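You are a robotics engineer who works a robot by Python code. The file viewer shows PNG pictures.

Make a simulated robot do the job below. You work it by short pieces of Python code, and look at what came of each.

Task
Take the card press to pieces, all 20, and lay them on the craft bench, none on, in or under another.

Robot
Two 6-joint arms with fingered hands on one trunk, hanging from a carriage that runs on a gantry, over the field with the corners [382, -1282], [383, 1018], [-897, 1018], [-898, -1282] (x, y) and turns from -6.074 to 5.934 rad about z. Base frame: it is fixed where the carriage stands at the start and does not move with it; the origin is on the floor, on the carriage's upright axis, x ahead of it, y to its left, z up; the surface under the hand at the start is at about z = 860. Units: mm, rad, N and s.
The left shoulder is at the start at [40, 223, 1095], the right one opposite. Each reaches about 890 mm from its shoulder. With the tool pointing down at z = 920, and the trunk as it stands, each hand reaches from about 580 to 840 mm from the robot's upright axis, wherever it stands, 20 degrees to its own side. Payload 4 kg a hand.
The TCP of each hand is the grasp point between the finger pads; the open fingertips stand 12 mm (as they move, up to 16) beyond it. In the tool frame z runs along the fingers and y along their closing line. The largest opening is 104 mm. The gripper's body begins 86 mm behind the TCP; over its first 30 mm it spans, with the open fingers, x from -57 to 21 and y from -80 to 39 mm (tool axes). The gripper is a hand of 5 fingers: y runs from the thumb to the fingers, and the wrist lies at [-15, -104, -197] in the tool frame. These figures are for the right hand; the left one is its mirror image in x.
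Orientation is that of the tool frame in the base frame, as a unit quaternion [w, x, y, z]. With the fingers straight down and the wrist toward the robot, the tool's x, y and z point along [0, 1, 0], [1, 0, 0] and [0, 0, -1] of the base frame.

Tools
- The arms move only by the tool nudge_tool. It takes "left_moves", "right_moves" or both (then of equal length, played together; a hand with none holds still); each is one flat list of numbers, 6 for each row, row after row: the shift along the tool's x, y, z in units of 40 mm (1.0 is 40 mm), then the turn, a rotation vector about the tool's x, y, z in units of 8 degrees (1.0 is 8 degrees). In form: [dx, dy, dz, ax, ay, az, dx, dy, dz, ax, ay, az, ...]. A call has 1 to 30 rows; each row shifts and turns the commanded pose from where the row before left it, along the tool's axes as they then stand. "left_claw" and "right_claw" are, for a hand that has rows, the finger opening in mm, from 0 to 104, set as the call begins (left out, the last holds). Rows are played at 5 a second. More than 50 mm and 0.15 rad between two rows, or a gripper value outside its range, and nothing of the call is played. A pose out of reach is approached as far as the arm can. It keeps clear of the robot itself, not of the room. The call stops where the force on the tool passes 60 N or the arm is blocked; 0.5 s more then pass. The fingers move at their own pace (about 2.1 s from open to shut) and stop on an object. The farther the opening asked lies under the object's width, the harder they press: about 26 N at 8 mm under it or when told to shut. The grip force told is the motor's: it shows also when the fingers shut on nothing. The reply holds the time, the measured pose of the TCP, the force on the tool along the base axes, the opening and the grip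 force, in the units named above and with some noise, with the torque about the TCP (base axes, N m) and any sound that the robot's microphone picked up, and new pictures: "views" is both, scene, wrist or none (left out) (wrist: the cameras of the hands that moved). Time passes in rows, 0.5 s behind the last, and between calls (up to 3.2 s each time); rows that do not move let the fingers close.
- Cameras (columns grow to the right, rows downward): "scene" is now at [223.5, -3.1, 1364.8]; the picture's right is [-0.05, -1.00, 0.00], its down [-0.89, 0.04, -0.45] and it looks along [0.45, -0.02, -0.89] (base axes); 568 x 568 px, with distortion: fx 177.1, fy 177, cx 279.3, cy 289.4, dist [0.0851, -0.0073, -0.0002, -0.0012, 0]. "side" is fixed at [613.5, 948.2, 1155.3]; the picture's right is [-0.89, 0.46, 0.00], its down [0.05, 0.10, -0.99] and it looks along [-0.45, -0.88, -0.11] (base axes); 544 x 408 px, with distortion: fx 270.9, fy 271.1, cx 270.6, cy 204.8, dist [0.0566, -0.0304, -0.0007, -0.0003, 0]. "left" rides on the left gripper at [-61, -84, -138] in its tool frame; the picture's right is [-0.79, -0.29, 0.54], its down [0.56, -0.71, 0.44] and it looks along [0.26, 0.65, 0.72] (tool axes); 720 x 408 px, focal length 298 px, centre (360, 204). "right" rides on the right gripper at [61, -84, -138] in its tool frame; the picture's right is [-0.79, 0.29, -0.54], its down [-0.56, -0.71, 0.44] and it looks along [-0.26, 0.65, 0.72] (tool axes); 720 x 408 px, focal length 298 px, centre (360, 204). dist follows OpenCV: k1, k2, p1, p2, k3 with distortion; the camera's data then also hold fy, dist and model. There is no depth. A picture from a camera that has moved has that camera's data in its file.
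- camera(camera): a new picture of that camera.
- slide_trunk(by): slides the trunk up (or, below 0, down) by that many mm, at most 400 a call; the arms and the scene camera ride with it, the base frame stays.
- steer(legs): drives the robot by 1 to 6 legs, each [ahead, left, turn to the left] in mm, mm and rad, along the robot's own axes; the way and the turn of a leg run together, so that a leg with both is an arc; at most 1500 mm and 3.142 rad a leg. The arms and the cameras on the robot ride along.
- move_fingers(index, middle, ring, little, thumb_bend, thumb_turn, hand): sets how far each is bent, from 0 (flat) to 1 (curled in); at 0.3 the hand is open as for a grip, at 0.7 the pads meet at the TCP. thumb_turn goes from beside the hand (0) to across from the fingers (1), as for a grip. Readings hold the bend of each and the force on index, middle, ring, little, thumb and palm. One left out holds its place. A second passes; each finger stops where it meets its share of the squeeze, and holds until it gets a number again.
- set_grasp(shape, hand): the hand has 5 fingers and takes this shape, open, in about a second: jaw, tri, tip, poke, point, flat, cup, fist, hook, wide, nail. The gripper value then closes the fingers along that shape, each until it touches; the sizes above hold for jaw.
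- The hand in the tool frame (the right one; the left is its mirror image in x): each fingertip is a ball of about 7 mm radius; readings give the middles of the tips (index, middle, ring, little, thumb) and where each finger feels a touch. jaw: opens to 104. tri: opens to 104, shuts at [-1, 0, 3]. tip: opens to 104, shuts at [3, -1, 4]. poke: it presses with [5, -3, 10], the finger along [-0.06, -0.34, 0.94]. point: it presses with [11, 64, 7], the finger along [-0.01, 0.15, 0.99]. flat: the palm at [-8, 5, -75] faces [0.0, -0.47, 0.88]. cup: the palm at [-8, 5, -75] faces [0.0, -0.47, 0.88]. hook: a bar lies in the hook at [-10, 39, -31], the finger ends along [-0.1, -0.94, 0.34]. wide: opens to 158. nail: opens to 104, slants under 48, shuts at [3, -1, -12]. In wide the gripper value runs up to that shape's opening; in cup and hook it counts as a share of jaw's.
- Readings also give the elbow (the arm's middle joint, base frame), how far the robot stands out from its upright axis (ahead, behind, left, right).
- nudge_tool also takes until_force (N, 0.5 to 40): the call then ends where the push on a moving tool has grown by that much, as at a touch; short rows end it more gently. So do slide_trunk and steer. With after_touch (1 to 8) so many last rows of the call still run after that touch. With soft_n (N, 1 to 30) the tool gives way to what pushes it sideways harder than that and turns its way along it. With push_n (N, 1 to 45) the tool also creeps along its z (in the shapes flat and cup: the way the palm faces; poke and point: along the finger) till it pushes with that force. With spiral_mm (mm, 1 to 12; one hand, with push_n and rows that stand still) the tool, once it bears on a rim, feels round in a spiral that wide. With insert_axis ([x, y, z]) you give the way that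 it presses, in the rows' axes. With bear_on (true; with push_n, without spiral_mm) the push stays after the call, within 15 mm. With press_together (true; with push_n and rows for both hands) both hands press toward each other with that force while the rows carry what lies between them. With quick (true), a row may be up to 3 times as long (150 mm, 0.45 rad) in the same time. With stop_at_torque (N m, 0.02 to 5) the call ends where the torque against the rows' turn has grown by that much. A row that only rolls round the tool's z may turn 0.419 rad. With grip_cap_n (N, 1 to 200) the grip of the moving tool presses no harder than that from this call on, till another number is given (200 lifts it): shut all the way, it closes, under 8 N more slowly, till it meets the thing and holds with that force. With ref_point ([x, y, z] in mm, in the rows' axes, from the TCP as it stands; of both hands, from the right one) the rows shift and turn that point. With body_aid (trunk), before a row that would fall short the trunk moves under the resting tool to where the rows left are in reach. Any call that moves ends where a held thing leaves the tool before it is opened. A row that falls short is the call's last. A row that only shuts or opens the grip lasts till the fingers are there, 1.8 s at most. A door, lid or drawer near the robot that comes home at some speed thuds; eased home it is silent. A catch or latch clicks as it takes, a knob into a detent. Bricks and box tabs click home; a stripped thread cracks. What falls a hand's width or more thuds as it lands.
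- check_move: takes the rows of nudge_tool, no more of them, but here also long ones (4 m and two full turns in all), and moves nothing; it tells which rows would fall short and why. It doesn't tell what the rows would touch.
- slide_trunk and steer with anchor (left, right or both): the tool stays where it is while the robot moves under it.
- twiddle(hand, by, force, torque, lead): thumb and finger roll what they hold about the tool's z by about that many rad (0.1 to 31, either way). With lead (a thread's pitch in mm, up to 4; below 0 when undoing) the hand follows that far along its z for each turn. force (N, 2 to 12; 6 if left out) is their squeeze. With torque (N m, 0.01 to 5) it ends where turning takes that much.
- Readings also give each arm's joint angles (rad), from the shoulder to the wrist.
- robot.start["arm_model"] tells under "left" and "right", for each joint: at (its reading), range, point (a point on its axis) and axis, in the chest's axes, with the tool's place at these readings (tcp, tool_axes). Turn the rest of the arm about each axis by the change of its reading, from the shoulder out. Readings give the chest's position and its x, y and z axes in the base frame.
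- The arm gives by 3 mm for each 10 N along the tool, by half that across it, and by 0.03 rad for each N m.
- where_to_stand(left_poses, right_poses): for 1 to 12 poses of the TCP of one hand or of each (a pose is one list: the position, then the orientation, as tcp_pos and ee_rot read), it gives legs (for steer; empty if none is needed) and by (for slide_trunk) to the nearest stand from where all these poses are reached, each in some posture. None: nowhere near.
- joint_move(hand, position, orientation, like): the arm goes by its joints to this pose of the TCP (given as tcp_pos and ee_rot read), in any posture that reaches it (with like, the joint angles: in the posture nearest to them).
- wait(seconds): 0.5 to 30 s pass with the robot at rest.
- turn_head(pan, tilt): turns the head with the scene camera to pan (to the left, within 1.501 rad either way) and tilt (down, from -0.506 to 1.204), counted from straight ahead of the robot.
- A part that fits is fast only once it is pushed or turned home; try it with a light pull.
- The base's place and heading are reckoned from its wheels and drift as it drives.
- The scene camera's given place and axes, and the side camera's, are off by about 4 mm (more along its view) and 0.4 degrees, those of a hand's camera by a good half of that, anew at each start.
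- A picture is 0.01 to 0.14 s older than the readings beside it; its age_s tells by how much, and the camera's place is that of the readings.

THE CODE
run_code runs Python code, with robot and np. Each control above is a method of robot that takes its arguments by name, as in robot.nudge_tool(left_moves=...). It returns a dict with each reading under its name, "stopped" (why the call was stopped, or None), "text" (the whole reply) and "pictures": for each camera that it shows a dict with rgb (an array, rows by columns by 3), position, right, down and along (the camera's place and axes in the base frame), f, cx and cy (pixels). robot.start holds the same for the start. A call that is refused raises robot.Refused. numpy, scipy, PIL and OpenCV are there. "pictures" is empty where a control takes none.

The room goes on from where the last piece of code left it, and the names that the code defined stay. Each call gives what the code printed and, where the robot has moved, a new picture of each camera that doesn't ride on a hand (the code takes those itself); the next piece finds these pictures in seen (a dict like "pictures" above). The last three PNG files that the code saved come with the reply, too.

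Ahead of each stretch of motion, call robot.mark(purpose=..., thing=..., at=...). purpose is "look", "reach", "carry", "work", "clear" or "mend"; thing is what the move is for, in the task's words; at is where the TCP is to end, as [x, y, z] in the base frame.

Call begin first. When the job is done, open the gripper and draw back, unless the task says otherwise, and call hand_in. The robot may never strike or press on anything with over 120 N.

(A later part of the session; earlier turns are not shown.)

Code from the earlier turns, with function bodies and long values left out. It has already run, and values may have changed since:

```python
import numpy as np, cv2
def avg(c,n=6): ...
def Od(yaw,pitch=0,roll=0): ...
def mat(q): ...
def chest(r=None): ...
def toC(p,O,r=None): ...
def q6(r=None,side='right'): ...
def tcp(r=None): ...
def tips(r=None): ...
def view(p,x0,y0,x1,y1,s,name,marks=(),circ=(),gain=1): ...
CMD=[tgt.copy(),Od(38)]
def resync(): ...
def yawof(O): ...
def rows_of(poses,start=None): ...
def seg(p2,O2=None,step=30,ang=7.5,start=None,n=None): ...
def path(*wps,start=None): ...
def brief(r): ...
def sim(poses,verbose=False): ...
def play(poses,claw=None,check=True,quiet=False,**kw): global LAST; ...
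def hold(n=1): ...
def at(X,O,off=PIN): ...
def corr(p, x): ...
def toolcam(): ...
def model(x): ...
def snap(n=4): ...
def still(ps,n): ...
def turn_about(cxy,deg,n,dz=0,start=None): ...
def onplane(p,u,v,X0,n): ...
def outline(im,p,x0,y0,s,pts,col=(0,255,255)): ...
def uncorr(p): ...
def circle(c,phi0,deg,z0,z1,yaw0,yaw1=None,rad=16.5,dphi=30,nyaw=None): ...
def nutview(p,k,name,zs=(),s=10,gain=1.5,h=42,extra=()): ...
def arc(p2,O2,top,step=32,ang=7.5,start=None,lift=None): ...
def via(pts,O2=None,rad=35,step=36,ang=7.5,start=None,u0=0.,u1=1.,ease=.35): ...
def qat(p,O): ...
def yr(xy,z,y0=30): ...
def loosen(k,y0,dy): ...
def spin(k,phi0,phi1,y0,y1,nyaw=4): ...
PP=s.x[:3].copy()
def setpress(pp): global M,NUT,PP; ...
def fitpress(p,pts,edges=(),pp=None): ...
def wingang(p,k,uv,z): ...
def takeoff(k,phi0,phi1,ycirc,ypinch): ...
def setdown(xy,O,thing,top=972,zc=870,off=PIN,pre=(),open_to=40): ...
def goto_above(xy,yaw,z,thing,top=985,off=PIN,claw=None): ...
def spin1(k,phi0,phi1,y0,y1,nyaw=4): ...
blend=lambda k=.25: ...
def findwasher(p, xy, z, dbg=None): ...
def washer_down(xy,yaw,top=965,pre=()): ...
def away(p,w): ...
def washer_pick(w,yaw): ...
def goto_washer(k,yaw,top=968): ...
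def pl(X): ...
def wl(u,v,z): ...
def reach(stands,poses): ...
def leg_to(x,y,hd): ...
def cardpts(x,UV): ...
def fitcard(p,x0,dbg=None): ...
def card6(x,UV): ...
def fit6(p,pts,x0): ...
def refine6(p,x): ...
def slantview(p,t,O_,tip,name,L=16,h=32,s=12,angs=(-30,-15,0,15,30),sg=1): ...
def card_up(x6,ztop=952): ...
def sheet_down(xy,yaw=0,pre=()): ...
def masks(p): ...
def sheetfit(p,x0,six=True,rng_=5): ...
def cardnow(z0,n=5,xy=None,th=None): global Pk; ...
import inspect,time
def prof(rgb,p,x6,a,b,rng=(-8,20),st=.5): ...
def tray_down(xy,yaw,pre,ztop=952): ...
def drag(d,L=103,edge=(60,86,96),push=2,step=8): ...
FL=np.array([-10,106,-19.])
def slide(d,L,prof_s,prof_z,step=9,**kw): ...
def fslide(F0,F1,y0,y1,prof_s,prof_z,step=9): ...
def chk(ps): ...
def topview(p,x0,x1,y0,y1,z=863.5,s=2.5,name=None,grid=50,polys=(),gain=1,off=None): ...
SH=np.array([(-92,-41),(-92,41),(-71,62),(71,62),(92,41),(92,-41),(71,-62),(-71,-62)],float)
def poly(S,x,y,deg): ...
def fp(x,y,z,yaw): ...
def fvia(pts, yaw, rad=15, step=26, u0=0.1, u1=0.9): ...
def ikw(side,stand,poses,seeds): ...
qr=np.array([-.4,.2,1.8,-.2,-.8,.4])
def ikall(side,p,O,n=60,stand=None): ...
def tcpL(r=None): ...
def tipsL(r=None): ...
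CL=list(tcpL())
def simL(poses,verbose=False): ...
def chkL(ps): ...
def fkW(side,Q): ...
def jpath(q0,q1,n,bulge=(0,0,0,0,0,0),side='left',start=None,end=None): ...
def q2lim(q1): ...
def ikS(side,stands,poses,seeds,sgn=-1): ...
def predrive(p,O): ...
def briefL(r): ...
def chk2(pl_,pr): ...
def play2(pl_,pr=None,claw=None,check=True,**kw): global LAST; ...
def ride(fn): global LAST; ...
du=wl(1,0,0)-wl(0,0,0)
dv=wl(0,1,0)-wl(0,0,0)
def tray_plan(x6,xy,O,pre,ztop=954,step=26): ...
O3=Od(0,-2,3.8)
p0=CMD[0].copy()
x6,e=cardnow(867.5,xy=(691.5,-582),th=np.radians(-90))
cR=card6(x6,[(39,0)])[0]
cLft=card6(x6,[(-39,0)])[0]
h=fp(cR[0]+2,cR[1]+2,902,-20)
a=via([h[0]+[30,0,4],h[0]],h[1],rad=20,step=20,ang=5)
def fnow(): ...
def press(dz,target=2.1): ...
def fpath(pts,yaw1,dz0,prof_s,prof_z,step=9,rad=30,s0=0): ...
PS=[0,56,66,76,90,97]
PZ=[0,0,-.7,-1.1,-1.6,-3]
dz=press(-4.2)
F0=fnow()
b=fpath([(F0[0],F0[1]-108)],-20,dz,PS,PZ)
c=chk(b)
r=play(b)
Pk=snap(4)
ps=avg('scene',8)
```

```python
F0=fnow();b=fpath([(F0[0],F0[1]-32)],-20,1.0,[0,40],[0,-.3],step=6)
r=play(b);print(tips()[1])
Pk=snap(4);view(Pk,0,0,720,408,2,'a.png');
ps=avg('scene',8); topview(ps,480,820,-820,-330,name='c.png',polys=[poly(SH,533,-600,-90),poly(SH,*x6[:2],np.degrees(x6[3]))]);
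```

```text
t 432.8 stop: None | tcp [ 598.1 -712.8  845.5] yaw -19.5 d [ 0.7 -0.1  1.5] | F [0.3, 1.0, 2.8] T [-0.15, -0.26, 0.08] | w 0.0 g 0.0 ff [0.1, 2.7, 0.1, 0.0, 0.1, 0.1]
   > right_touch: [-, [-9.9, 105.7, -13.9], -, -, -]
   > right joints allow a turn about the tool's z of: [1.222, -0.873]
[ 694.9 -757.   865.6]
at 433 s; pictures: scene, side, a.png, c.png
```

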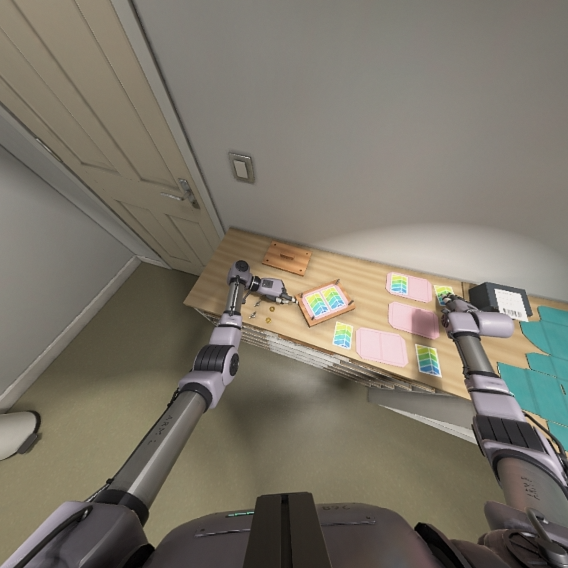

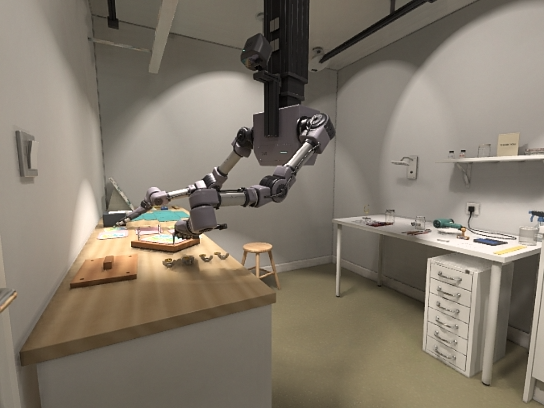

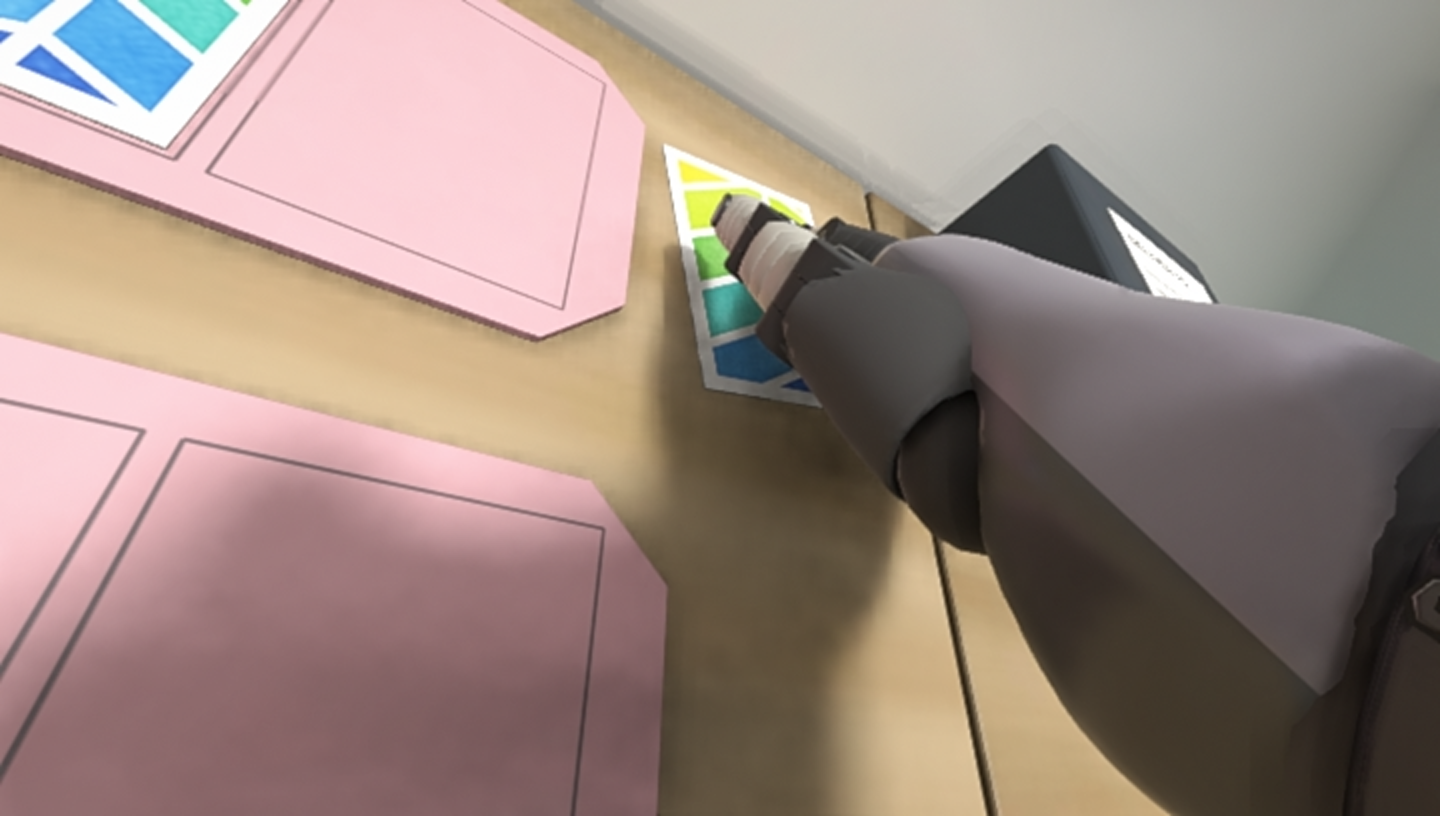

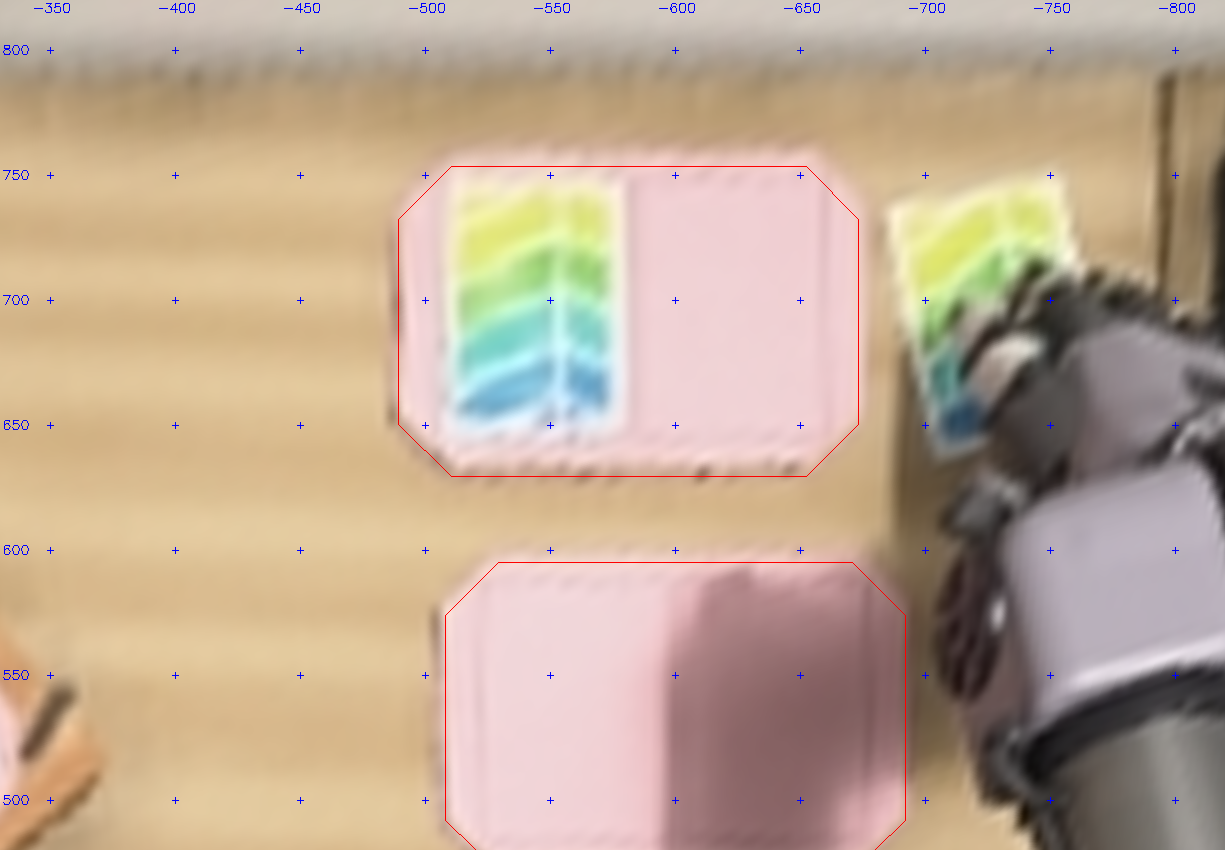

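```python
a=fvia([[694,-750,882],[693,-558,884],[693,-552,874]],5,rad=12,step=28,u0=.1)+[fp(693,-552,870.5,5),fp(693,-552,868.5,5)]
c=chk(a+[fp(690,-440,863,5),fp(560,-452,863,5)]);print(c,sim(a))
robot.mark(purpose='reach',thing='left card on sheet 3',at=a[-1][0].tolist())
r=play(a);f=sum(r['right_finger forces'][:3]);print(f,tips()[1])
dz=-(2.1-f) if f>.45 else press(-2)
F0=fnow();b=fpath([(F0[0]-2,F0[1]+112)],5,dz,[0,64,76,88,95],[0,0,-.7,-1.2,-3],step=8);print(chk(b),dz)
robot.mark(purpose='carry',thing='left card of sheet 3',at=fp(560,-450,863,5)[0].tolist())
r=play(b);print(tips()[1])
Pk=snap(4);view(Pk,0,0,720,408,2,'a.png');
ps=avg('scene',8); topview(ps,480,820,-820,-330,name='c.png',polys=[poly(SH,533,-600,-90),poly(SH,*x6[:2],np.degrees(x6[3]))]);
```

```text
every row is in reach (np.float64(1.0155301597927169), np.float64(66.80036122210072), np.float64(6.958960269071811e-13))
t 435.6 stop: None | tcp [ 587.3 -551.7  851.1] yaw 5.3 d [ 0.8 -0.4  1.6] | F [-0.2, -0.4, 0.0] T [0.03, -0.03, 0.01] | w 0.0 g 0.0 ff [0.1, 0.4, 0.1, 0.1, 0.0, 0.1]
   > right_touch: [-, [-10.3, 106.1, -13.0], -, -, -]
   > right joints allow a turn about the tool's z of: [2.094, -1.222]
0.6000000000000001 [ 693.7 -552.1  871.2]
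every row is in reach -1.5
t 439.3 stop: None | tcp [ 582.8 -441.   846.8] yaw 5.1 d [-1.7 -1.7  1.8] | F [0.4, -0.3, 3.6] T [0.0, -0.31, -0.05] | w 0.0 g 0.0 ff [0.0, 2.6, 0.0, 0.1, 0.0, 0.0]
   > right_touch: [-, [-9.9, 105.6, -13.4], -, -, -]
   > right joints allow a turn about the tool's z of: [2.094, -1.571]
[ 687.7 -441.   866.8]
at 439 s; pictures: scene, side, a.png, c.png
```

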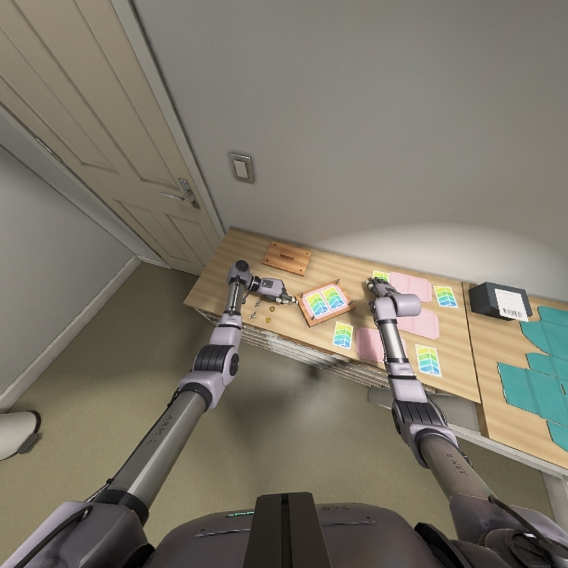

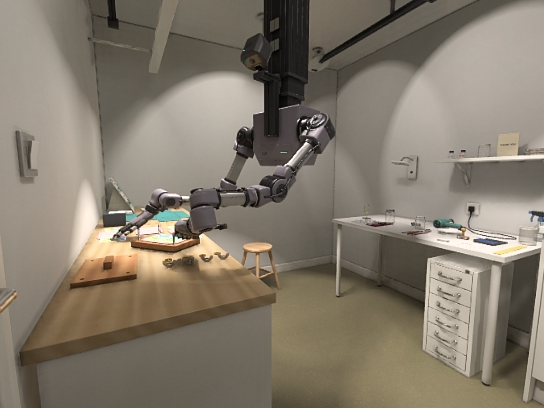

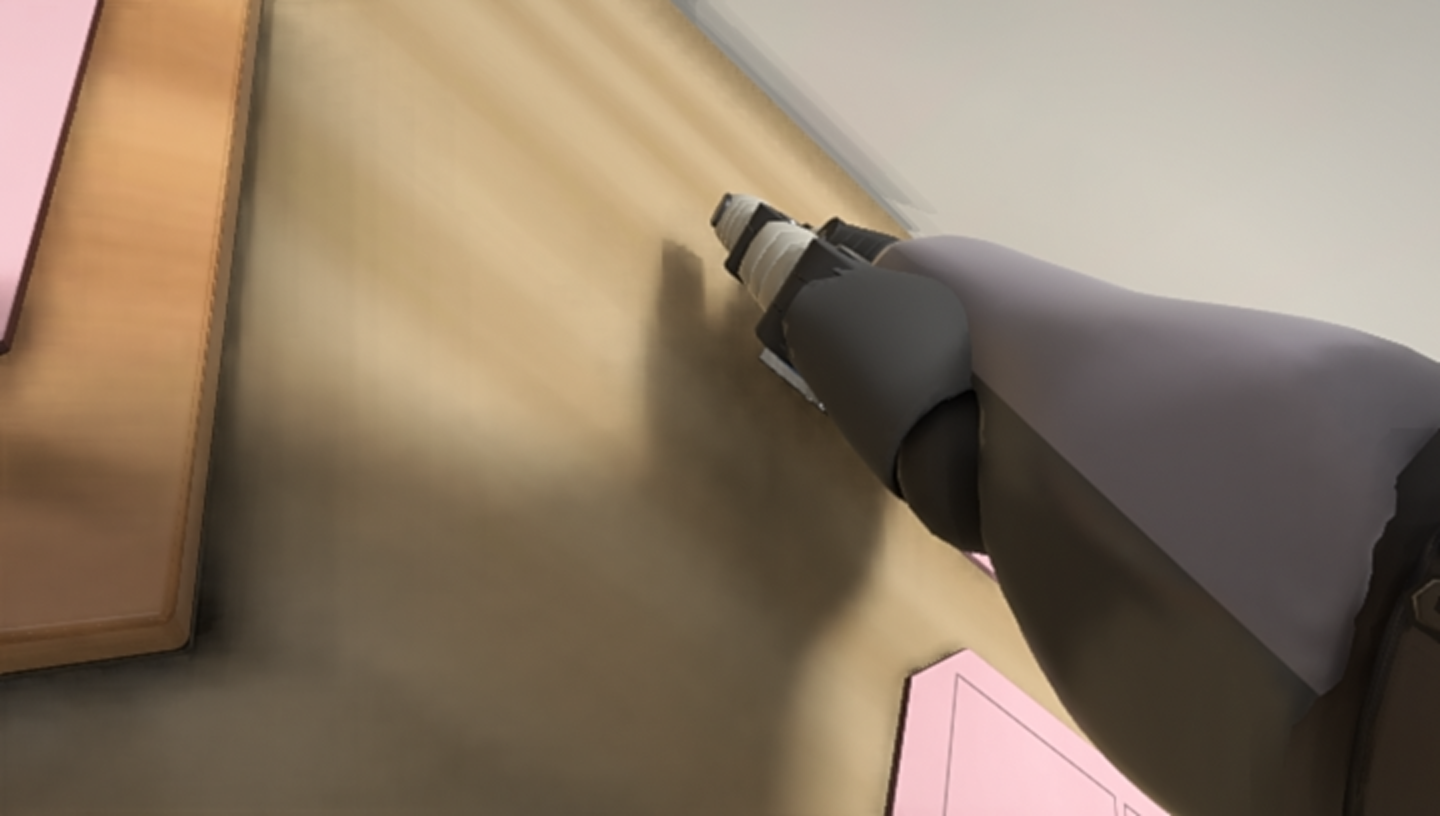

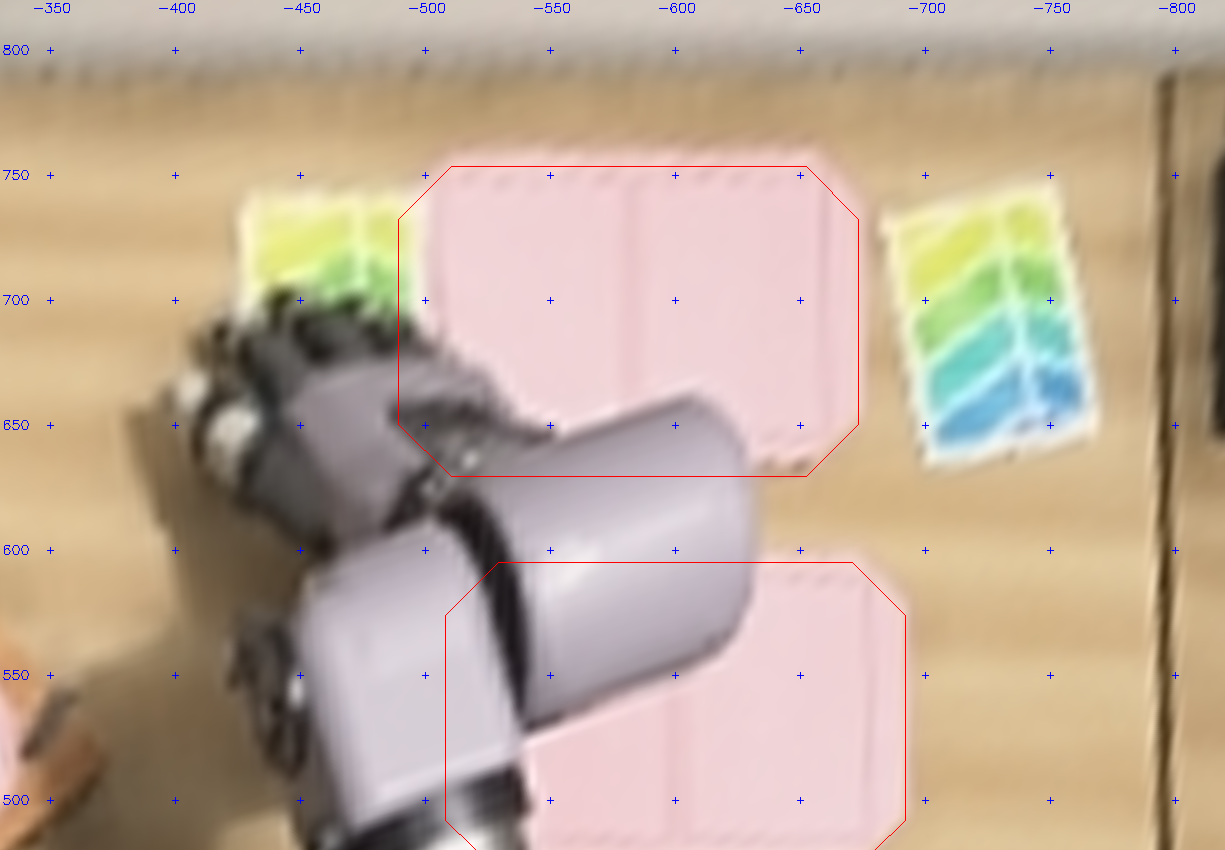

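```python
F0=fnow();print(F0)
b=fpath([(684,-419),(566,-433)],15,.5,[0,30],[0,-.3],step=7.5,rad=16,s0=35);print(chk(b),len(b))
r=play(b);print(tips()[[1,4]])
Pk=snap(4);view(Pk,0,0,720,408,2,'a.png');
ps=avg('scene',8); topview(ps,440,820,-820,-330,name='c.png',polys=[poly(SH,533,-600,-90),poly(SH,*x6[:2],np.degrees(x6[3]))]);
```

```text
[ 691. -440.  864.]
every row is in reach 16
t 443.0 stop: None | tcp [ 461.6 -452.3  847.1] yaw 14.8 d [ 0.6 -1.5  1.9] | F [0.5, 0.1, 1.0] T [0.01, -0.1, -0.02] | w 0.0 g 0.1 ff [0.0, 1.2, 0.0, 0.0, 0.1, 0.1]
   > right_touch: [-, [-9.2, 106.3, -14.3], -, -, -]
   > right joints allow a turn about the tool's z of: [2.094, -2.094]
[[ 566.5 -435.1  867.7]
 [ 506.1 -399.7  894.1]]
at 443 s; pictures: scene, side, a.png, c.png
```

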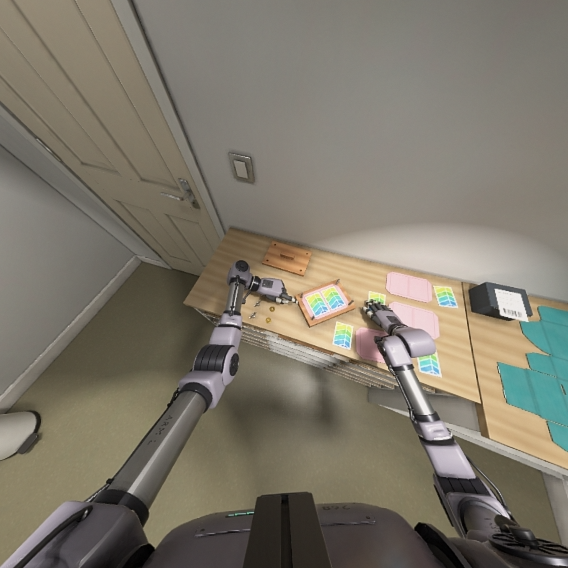

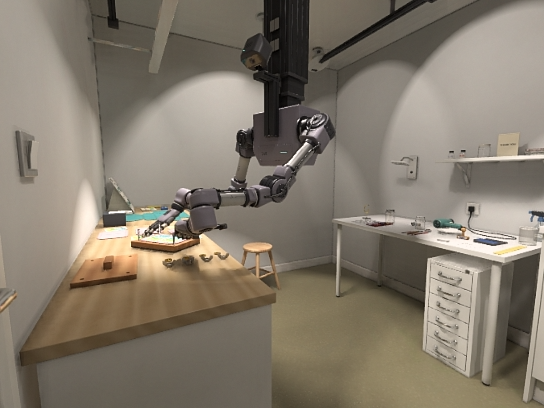

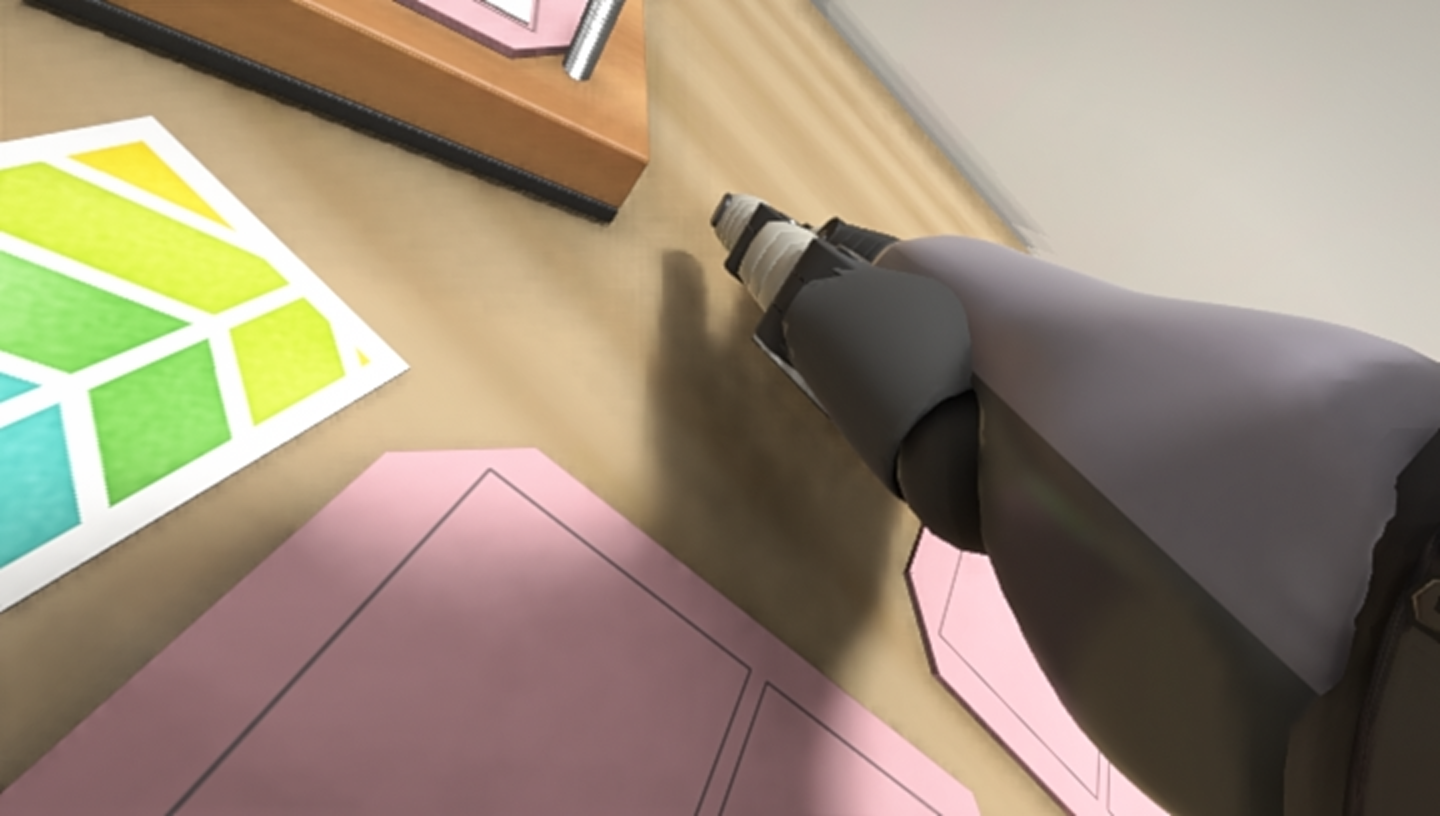

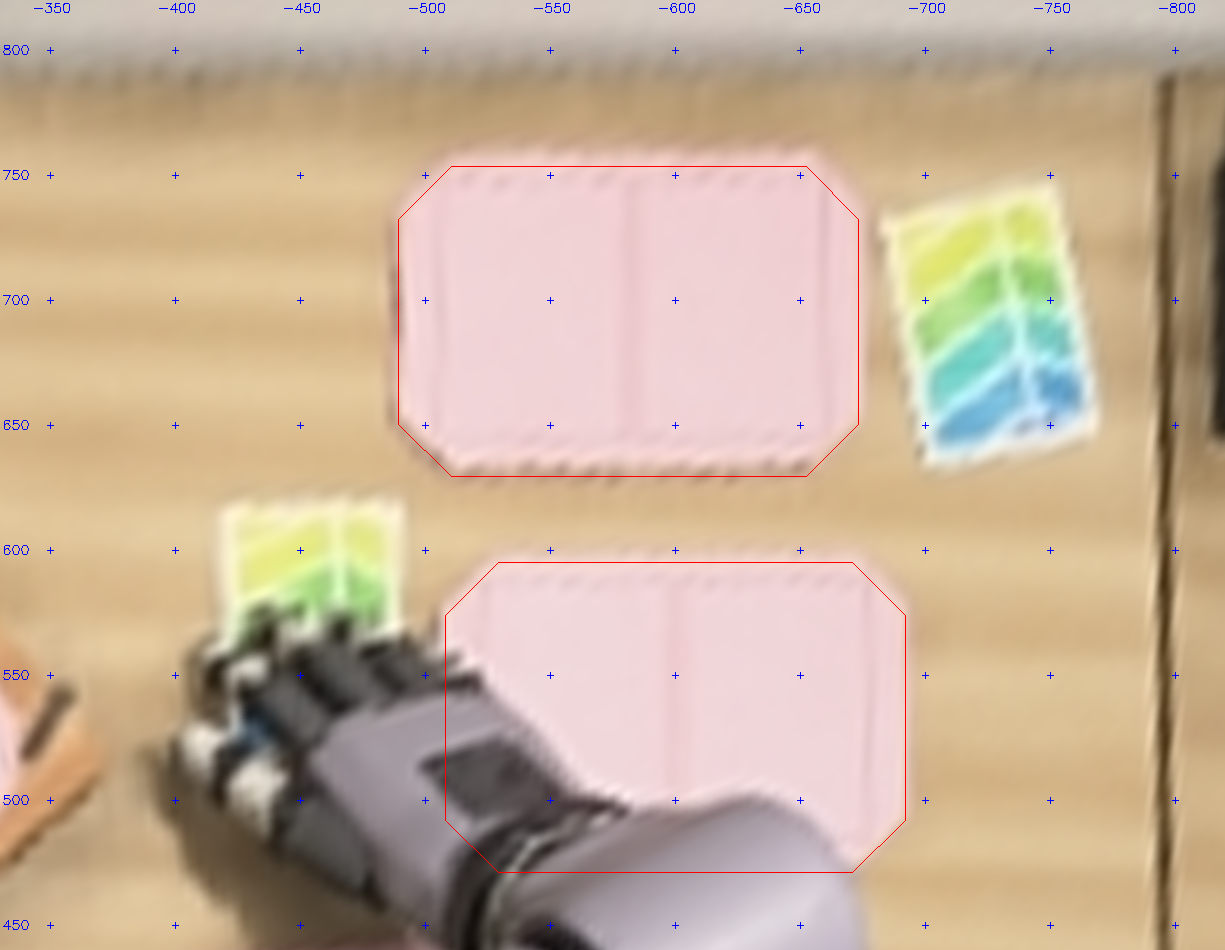

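```python
PL=np.array([-11.5,63,0.]);c_,A_=chest();cur=[(c_[0],c_[1],np.degrees(np.arctan2(A_[1,0],A_[0,0])),c_[2])]
for dzc in (0,40,75):
  st=[(*cur[0][:3],cur[0][3]+dzc)]
  print('trunk',dzc,'right',ikS('right',st,[([490,-235,890],Od(40.8,-2)),([490,-235,958],Od(40.8,-2)),([705,-305,866],Od(0,-2))],[qr])[0].round(2).tolist())
  for yaw in (-75,-82,-90,-98):
    row=[]
    for pitch in (-10,-14,-18,-22):
        O_=Od(yaw,pitch);b_,q_=ikS('left',st,[(at(wl(-95,15,z),O_,PL),O_) for z in (894,915)],[q6(side='left')]);row.append(round(b_.min(),2))
    print('  ',yaw,np.array(row).tolist())
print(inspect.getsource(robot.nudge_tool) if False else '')
```

```text
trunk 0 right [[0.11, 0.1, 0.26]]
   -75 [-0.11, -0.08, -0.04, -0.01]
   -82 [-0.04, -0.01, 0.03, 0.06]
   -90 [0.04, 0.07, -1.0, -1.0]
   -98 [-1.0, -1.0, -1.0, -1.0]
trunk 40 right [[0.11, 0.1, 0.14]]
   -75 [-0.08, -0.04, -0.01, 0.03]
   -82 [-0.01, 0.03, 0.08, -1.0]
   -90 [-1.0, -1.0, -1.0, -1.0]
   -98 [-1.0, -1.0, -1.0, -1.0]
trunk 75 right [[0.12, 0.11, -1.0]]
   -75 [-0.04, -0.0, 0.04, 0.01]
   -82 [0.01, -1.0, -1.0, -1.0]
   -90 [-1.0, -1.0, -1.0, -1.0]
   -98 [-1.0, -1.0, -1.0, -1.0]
at 443 s; pictures: none, as the robot has not moved
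```

```python
OR=Od(40.6,-2.0,3.0);OL=Od(-87,-14)
p0=CMD[0].copy()
a=via([p0+[0,-2,60],[478,-390,965],[*PP[:2],966]],OR,rad=45,step=26,ang=5,u0=.15,u1=.95)
tL=at(wl(-103,15,903),OL,PL)
pl_=via([at(wl(-112,20,922),OL,PL),tL],OL,step=8,ang=3,ease=.6,start=tuple(CL),u1=.8)
fin=[(at(wl(-93,15,z),OL,PL),OL) for z in (893,918)]
print(chk(a),chkL(pl_+fin),simL(pl_+fin),len(a),len(pl_))
robot.mark(purpose='reach',thing='bottom pink sheet with two cards',at=[*PP[:2],893.5])
r=play(a)
r=robot.set_grasp(shape='wide',hand='right');LAST=r
x6,e=cardnow(894,n=8)
view(Pk,0,0,720,408,2,'a.png',marks=[wl(a,b,936) for a in(-88,88) for b in(-54,54)]+[wl(a,b,887.7) for a in(-110,110) for b in(-76,76)]);
```

```text
every row is in reach every row is in reach ([0.07, 38.91, 0.0], [0.75, -0.33, 0.85, 0.65, -1.68, -1.59]) 13 11
t 446.1 stop: None | tcp [ 488.5 -238.3  968.4] yaw 40.6 d [-1.1 -0.7  2.4] | F [-0.2, 0.7, -0.2] T [0.0, 0.0, -0.03] | w 0.0 g 0.0 ff [0.0, 0.0, 0.1, 0.0, 0.0, 0.1]
   > right joints allow a turn about the tool's z of: [0.349, -1.222]
sheet [  0.8   0.8 894.4] [-49.58, -0.01, -1.36] 151 0.1 tool c/far/near [[-4.4, -0.4, 74.1], [-4.8, 61.5, 77.4], [-4.0, -62.3, 70.8]]
at 447 s; pictures: scene, side, a.png
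```

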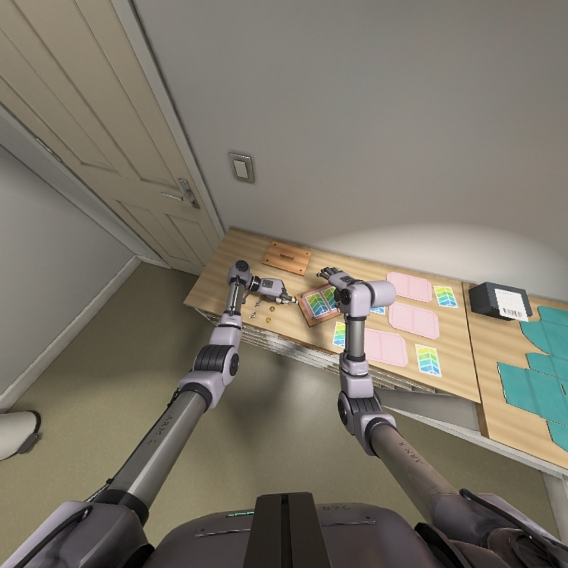

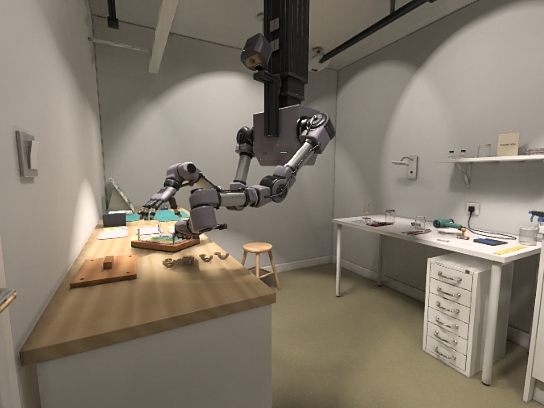

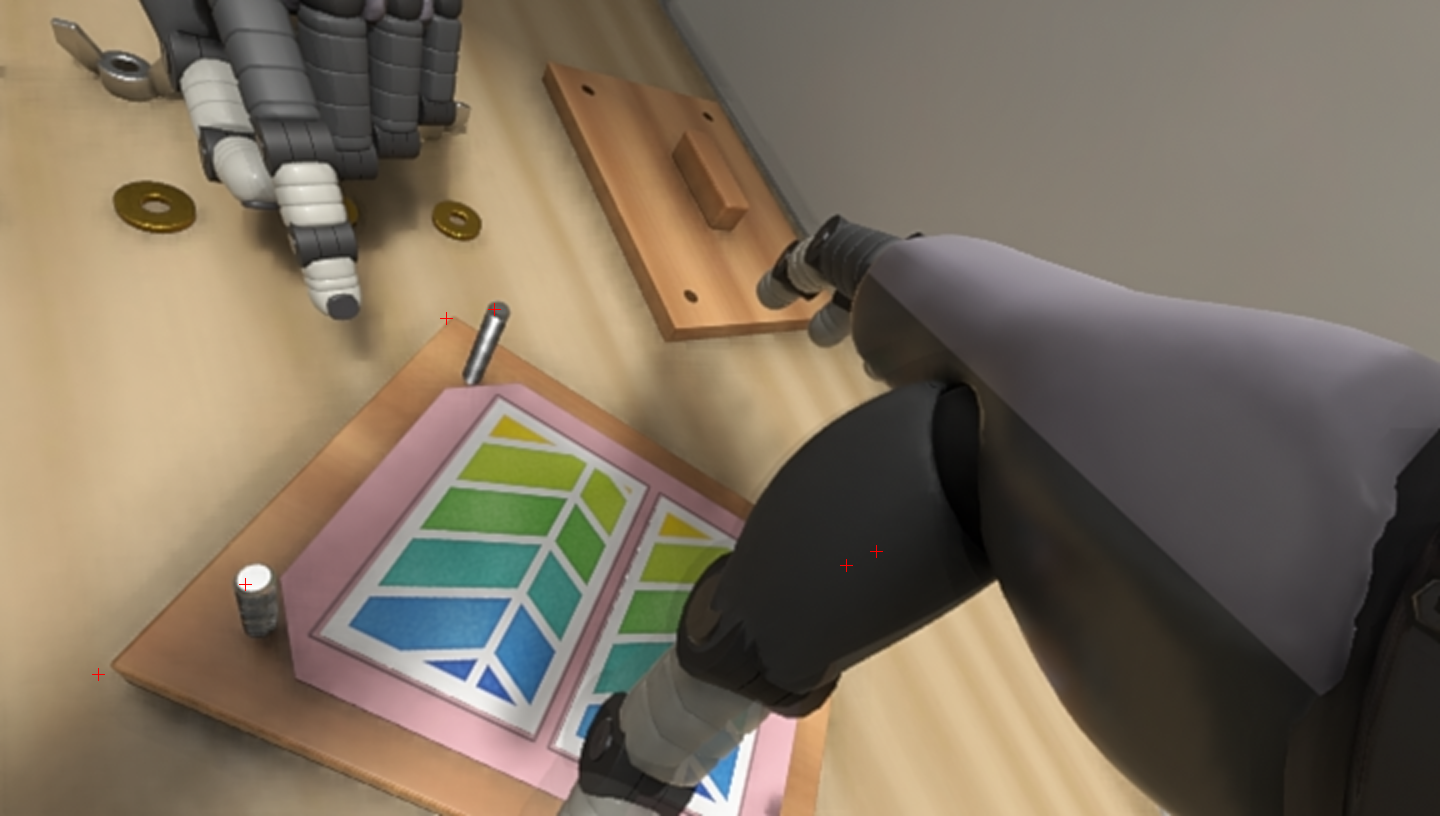

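```python
blend(.5)
tR=wl(4,1,895.5)
pr=via([[*tR[:2],925],tR],OR,step=10,ease=.7)
r=play2(pl_,pr,claw=137)
print(LAST['left_fingertips'][0],pl(tipsL()[0]),[pl(t) for t in tips()[[0,1,2,4]]])
x6,e=cardnow(894,n=10)
view(Pk,0,0,720,408,2,'a.png',marks=[tipsL()[0],[*tipsL()[0][:2],891]]);
view(Pk,140,90,280,220,8,'b.png',marks=[tipsL()[0],[*tipsL()[0][:2],891]],gain=1.3);
pL=avg('left',8);view(pL,260,90,500,280,5,'c.png',gain=1.3);
```

```text
t 449.7 stop: None | tcp [ 492.8 -241.2  895.8] yaw 40.6 d [-0.1 -1.3  0.3] | F [-0.1, 0.2, 0.5] T [0.03, -0.02, 0.01] | w 137.3 g 0.0 ff [0.0, 0.0, 0.0, 0.0, 0.0, 0.0]
   > left joints allow a turn about the tool's z of: [0.175, 0.0]
   > right joints allow a turn about the tool's z of: [0.349, -1.571]
   L tcp [440.  -87.5 886.9] d [-1.9  0.6 -0.9] F [0.7, 1.4, 0.9] ff [0.1, 0.1, 0.1, 0.0, 0.0, 0.0] touch None
[-10.4, 63.1, -0.4] [-103.9   15.   902.7] [array([ -7.6,  75.3, 906.6]), array([ 15. ,  75.4, 905.4]), array([ 38.3,  74.6, 907.2]), array([  4.7, -77.2, 900.7])]
sheet [ -0.2   1.1 894.6] [-49.62, -0.04, -0.83] 150 0.2 tool c/far/near [[5.0, 0.9, 1.5], [4.6, 62.9, 4.3], [5.4, -61.0, -1.3]]
at 450 s; pictures: scene, side, a.png, b.png, c.png
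```

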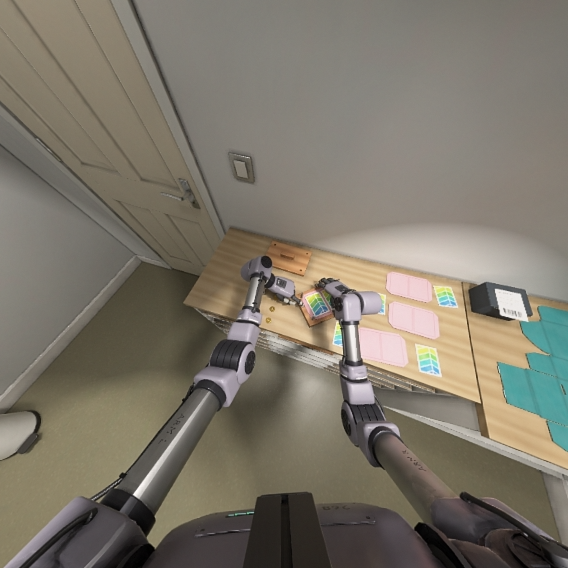

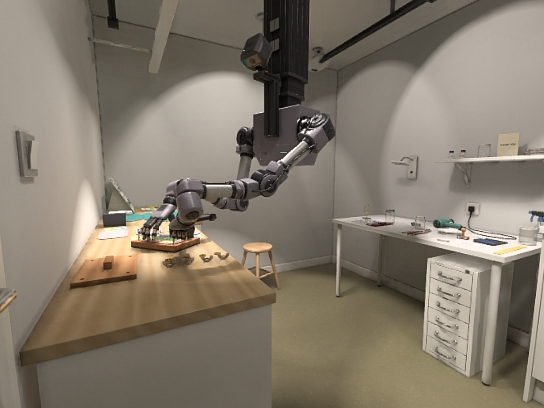

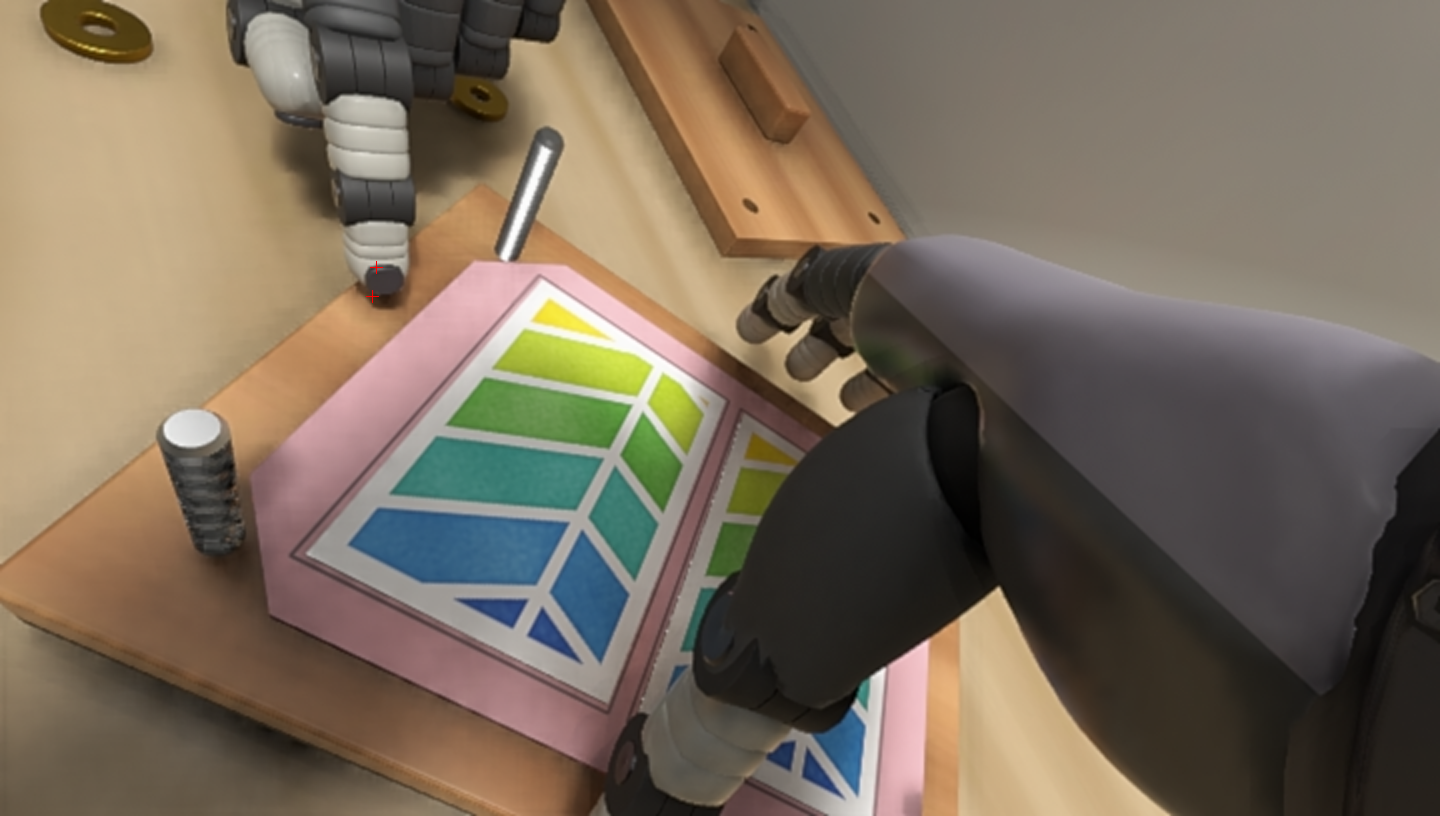

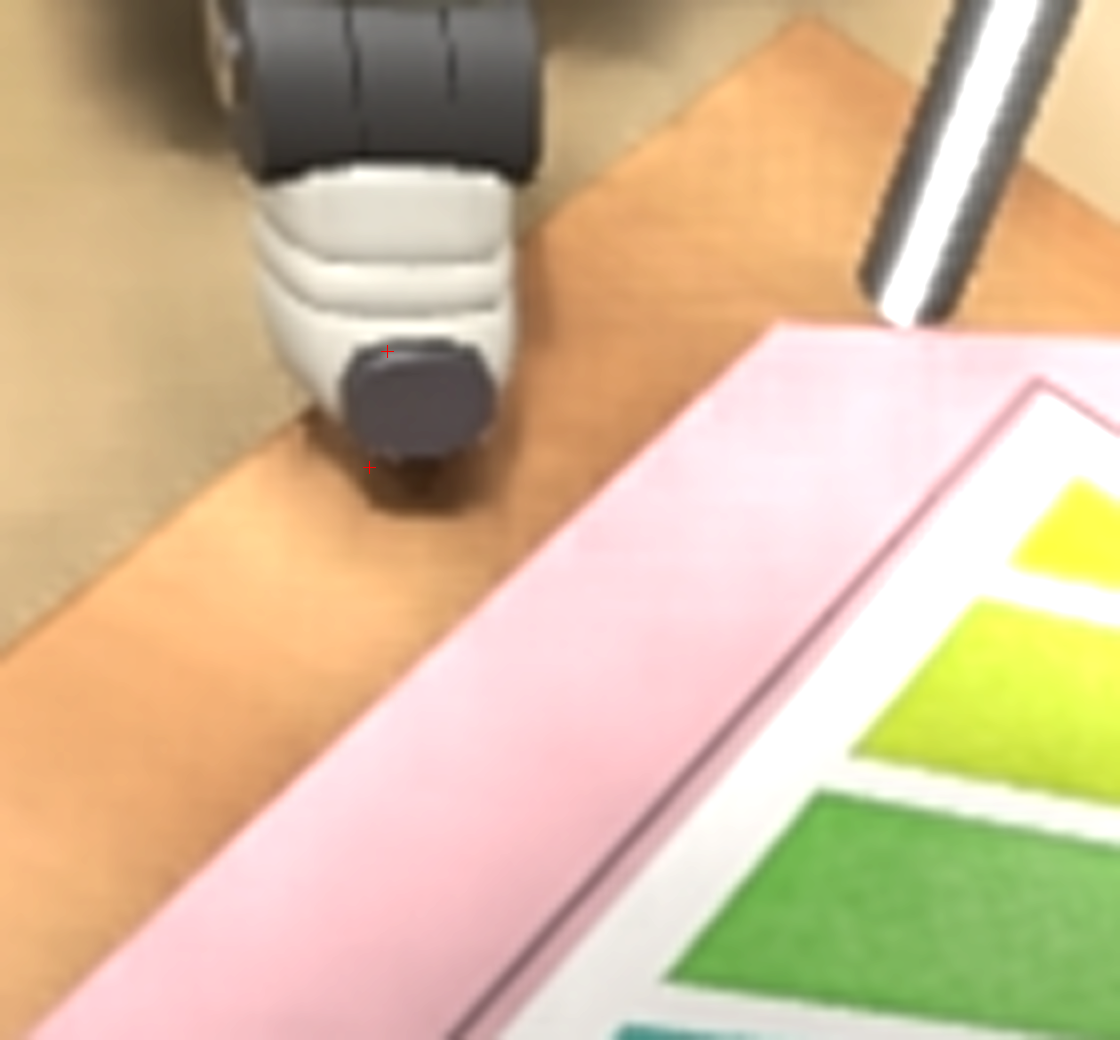

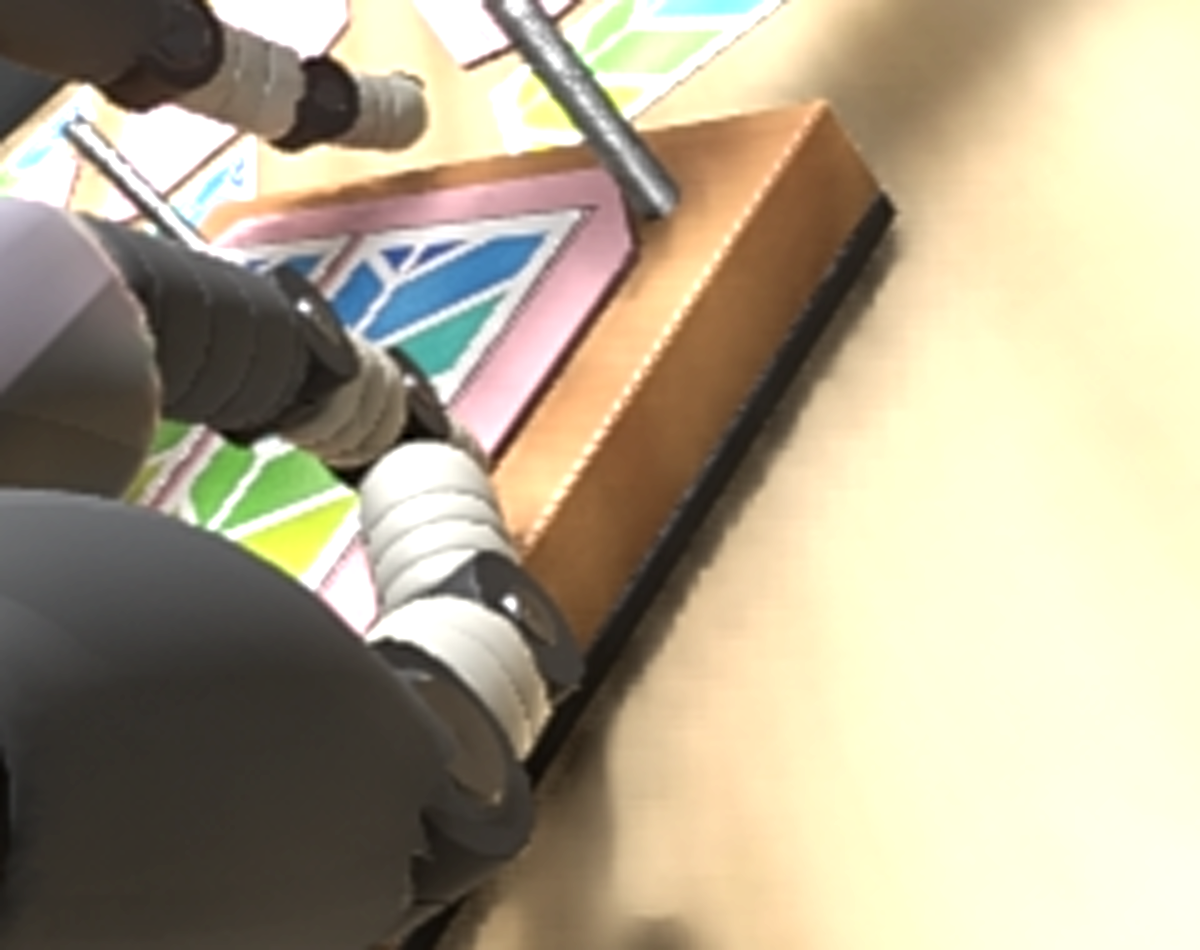

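```python
robot.mark(purpose='work',thing='bottom pink sheet (raise its end with a nail)',at=at(wl(-95,15,915),OL,PL).tolist())
pl_=path((CL[0]+du*1.5+[0,0,-5.5],None,3),(CL[0]+du*1.5+[0,0,-9.2],None,1.3),start=tuple(CL))
pr=path((CMD[0]-du*1.2+dv*.3+[0,0,-2.2],None,.8))
r=play2(pl_,pr)
print(LAST['left_fingertips'][0],pl(tipsL()[0]),[pl(t) for t in tips()[[0,1,2,4]]])
def touchL():
    t=LAST.get('left_touch')
    if t and t[0]:
        p,O=tcpL();w=O@(np.array(t[0])-LAST['left_fingertips'][0]);print('touch rel (u,v,z)',np.array([w@du,w@dv,w[2]]).round(1),'abs',pl(O@t[0]+p))
touchL()
Pk=snap(8);view(Pk,140,90,280,220,8,'b.png',marks=[tipsL()[0]],gain=1.3);
```

```text
t 451.1 stop: None | tcp [ 492.8 -240.   894.1] yaw 40.6 d [ 0.4 -1.2  0.8] | F [0.3, 0.3, -0.7] T [-0.01, 0.0, 0.0] | w 137.3 g 0.0 ff [0.0, 0.1, 0.0, 0.0, 0.0, 0.0]
   > left joints allow a turn about the tool's z of: [0.175, -0.175]
   > right joints allow a turn about the tool's z of: [0.349, -1.571]
   L tcp [441.9 -90.  877.2] d [-1.  -0.8 -1.4] F [-0.1, -0.4, 0.6] ff [0.9, 0.0, 0.0, 0.0, 0.0, 0.1] touch [[-12.0, 62.1, 5.0], None, None, None, None]
[-11.8, 62.7, -0.7] [-102.    14.   893.2] [array([ -8.5,  76.1, 904.9]), array([ 14.1,  76.2, 903.7]), array([ 37.4,  75.3, 905.5]), array([  3.8, -76.4, 899. ])]
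touch rel (u,v,z) [ 0.5 -0.6 -5.7] abs [-101.5   13.3  887.5]
at 451 s; pictures: scene, side, b.png
```

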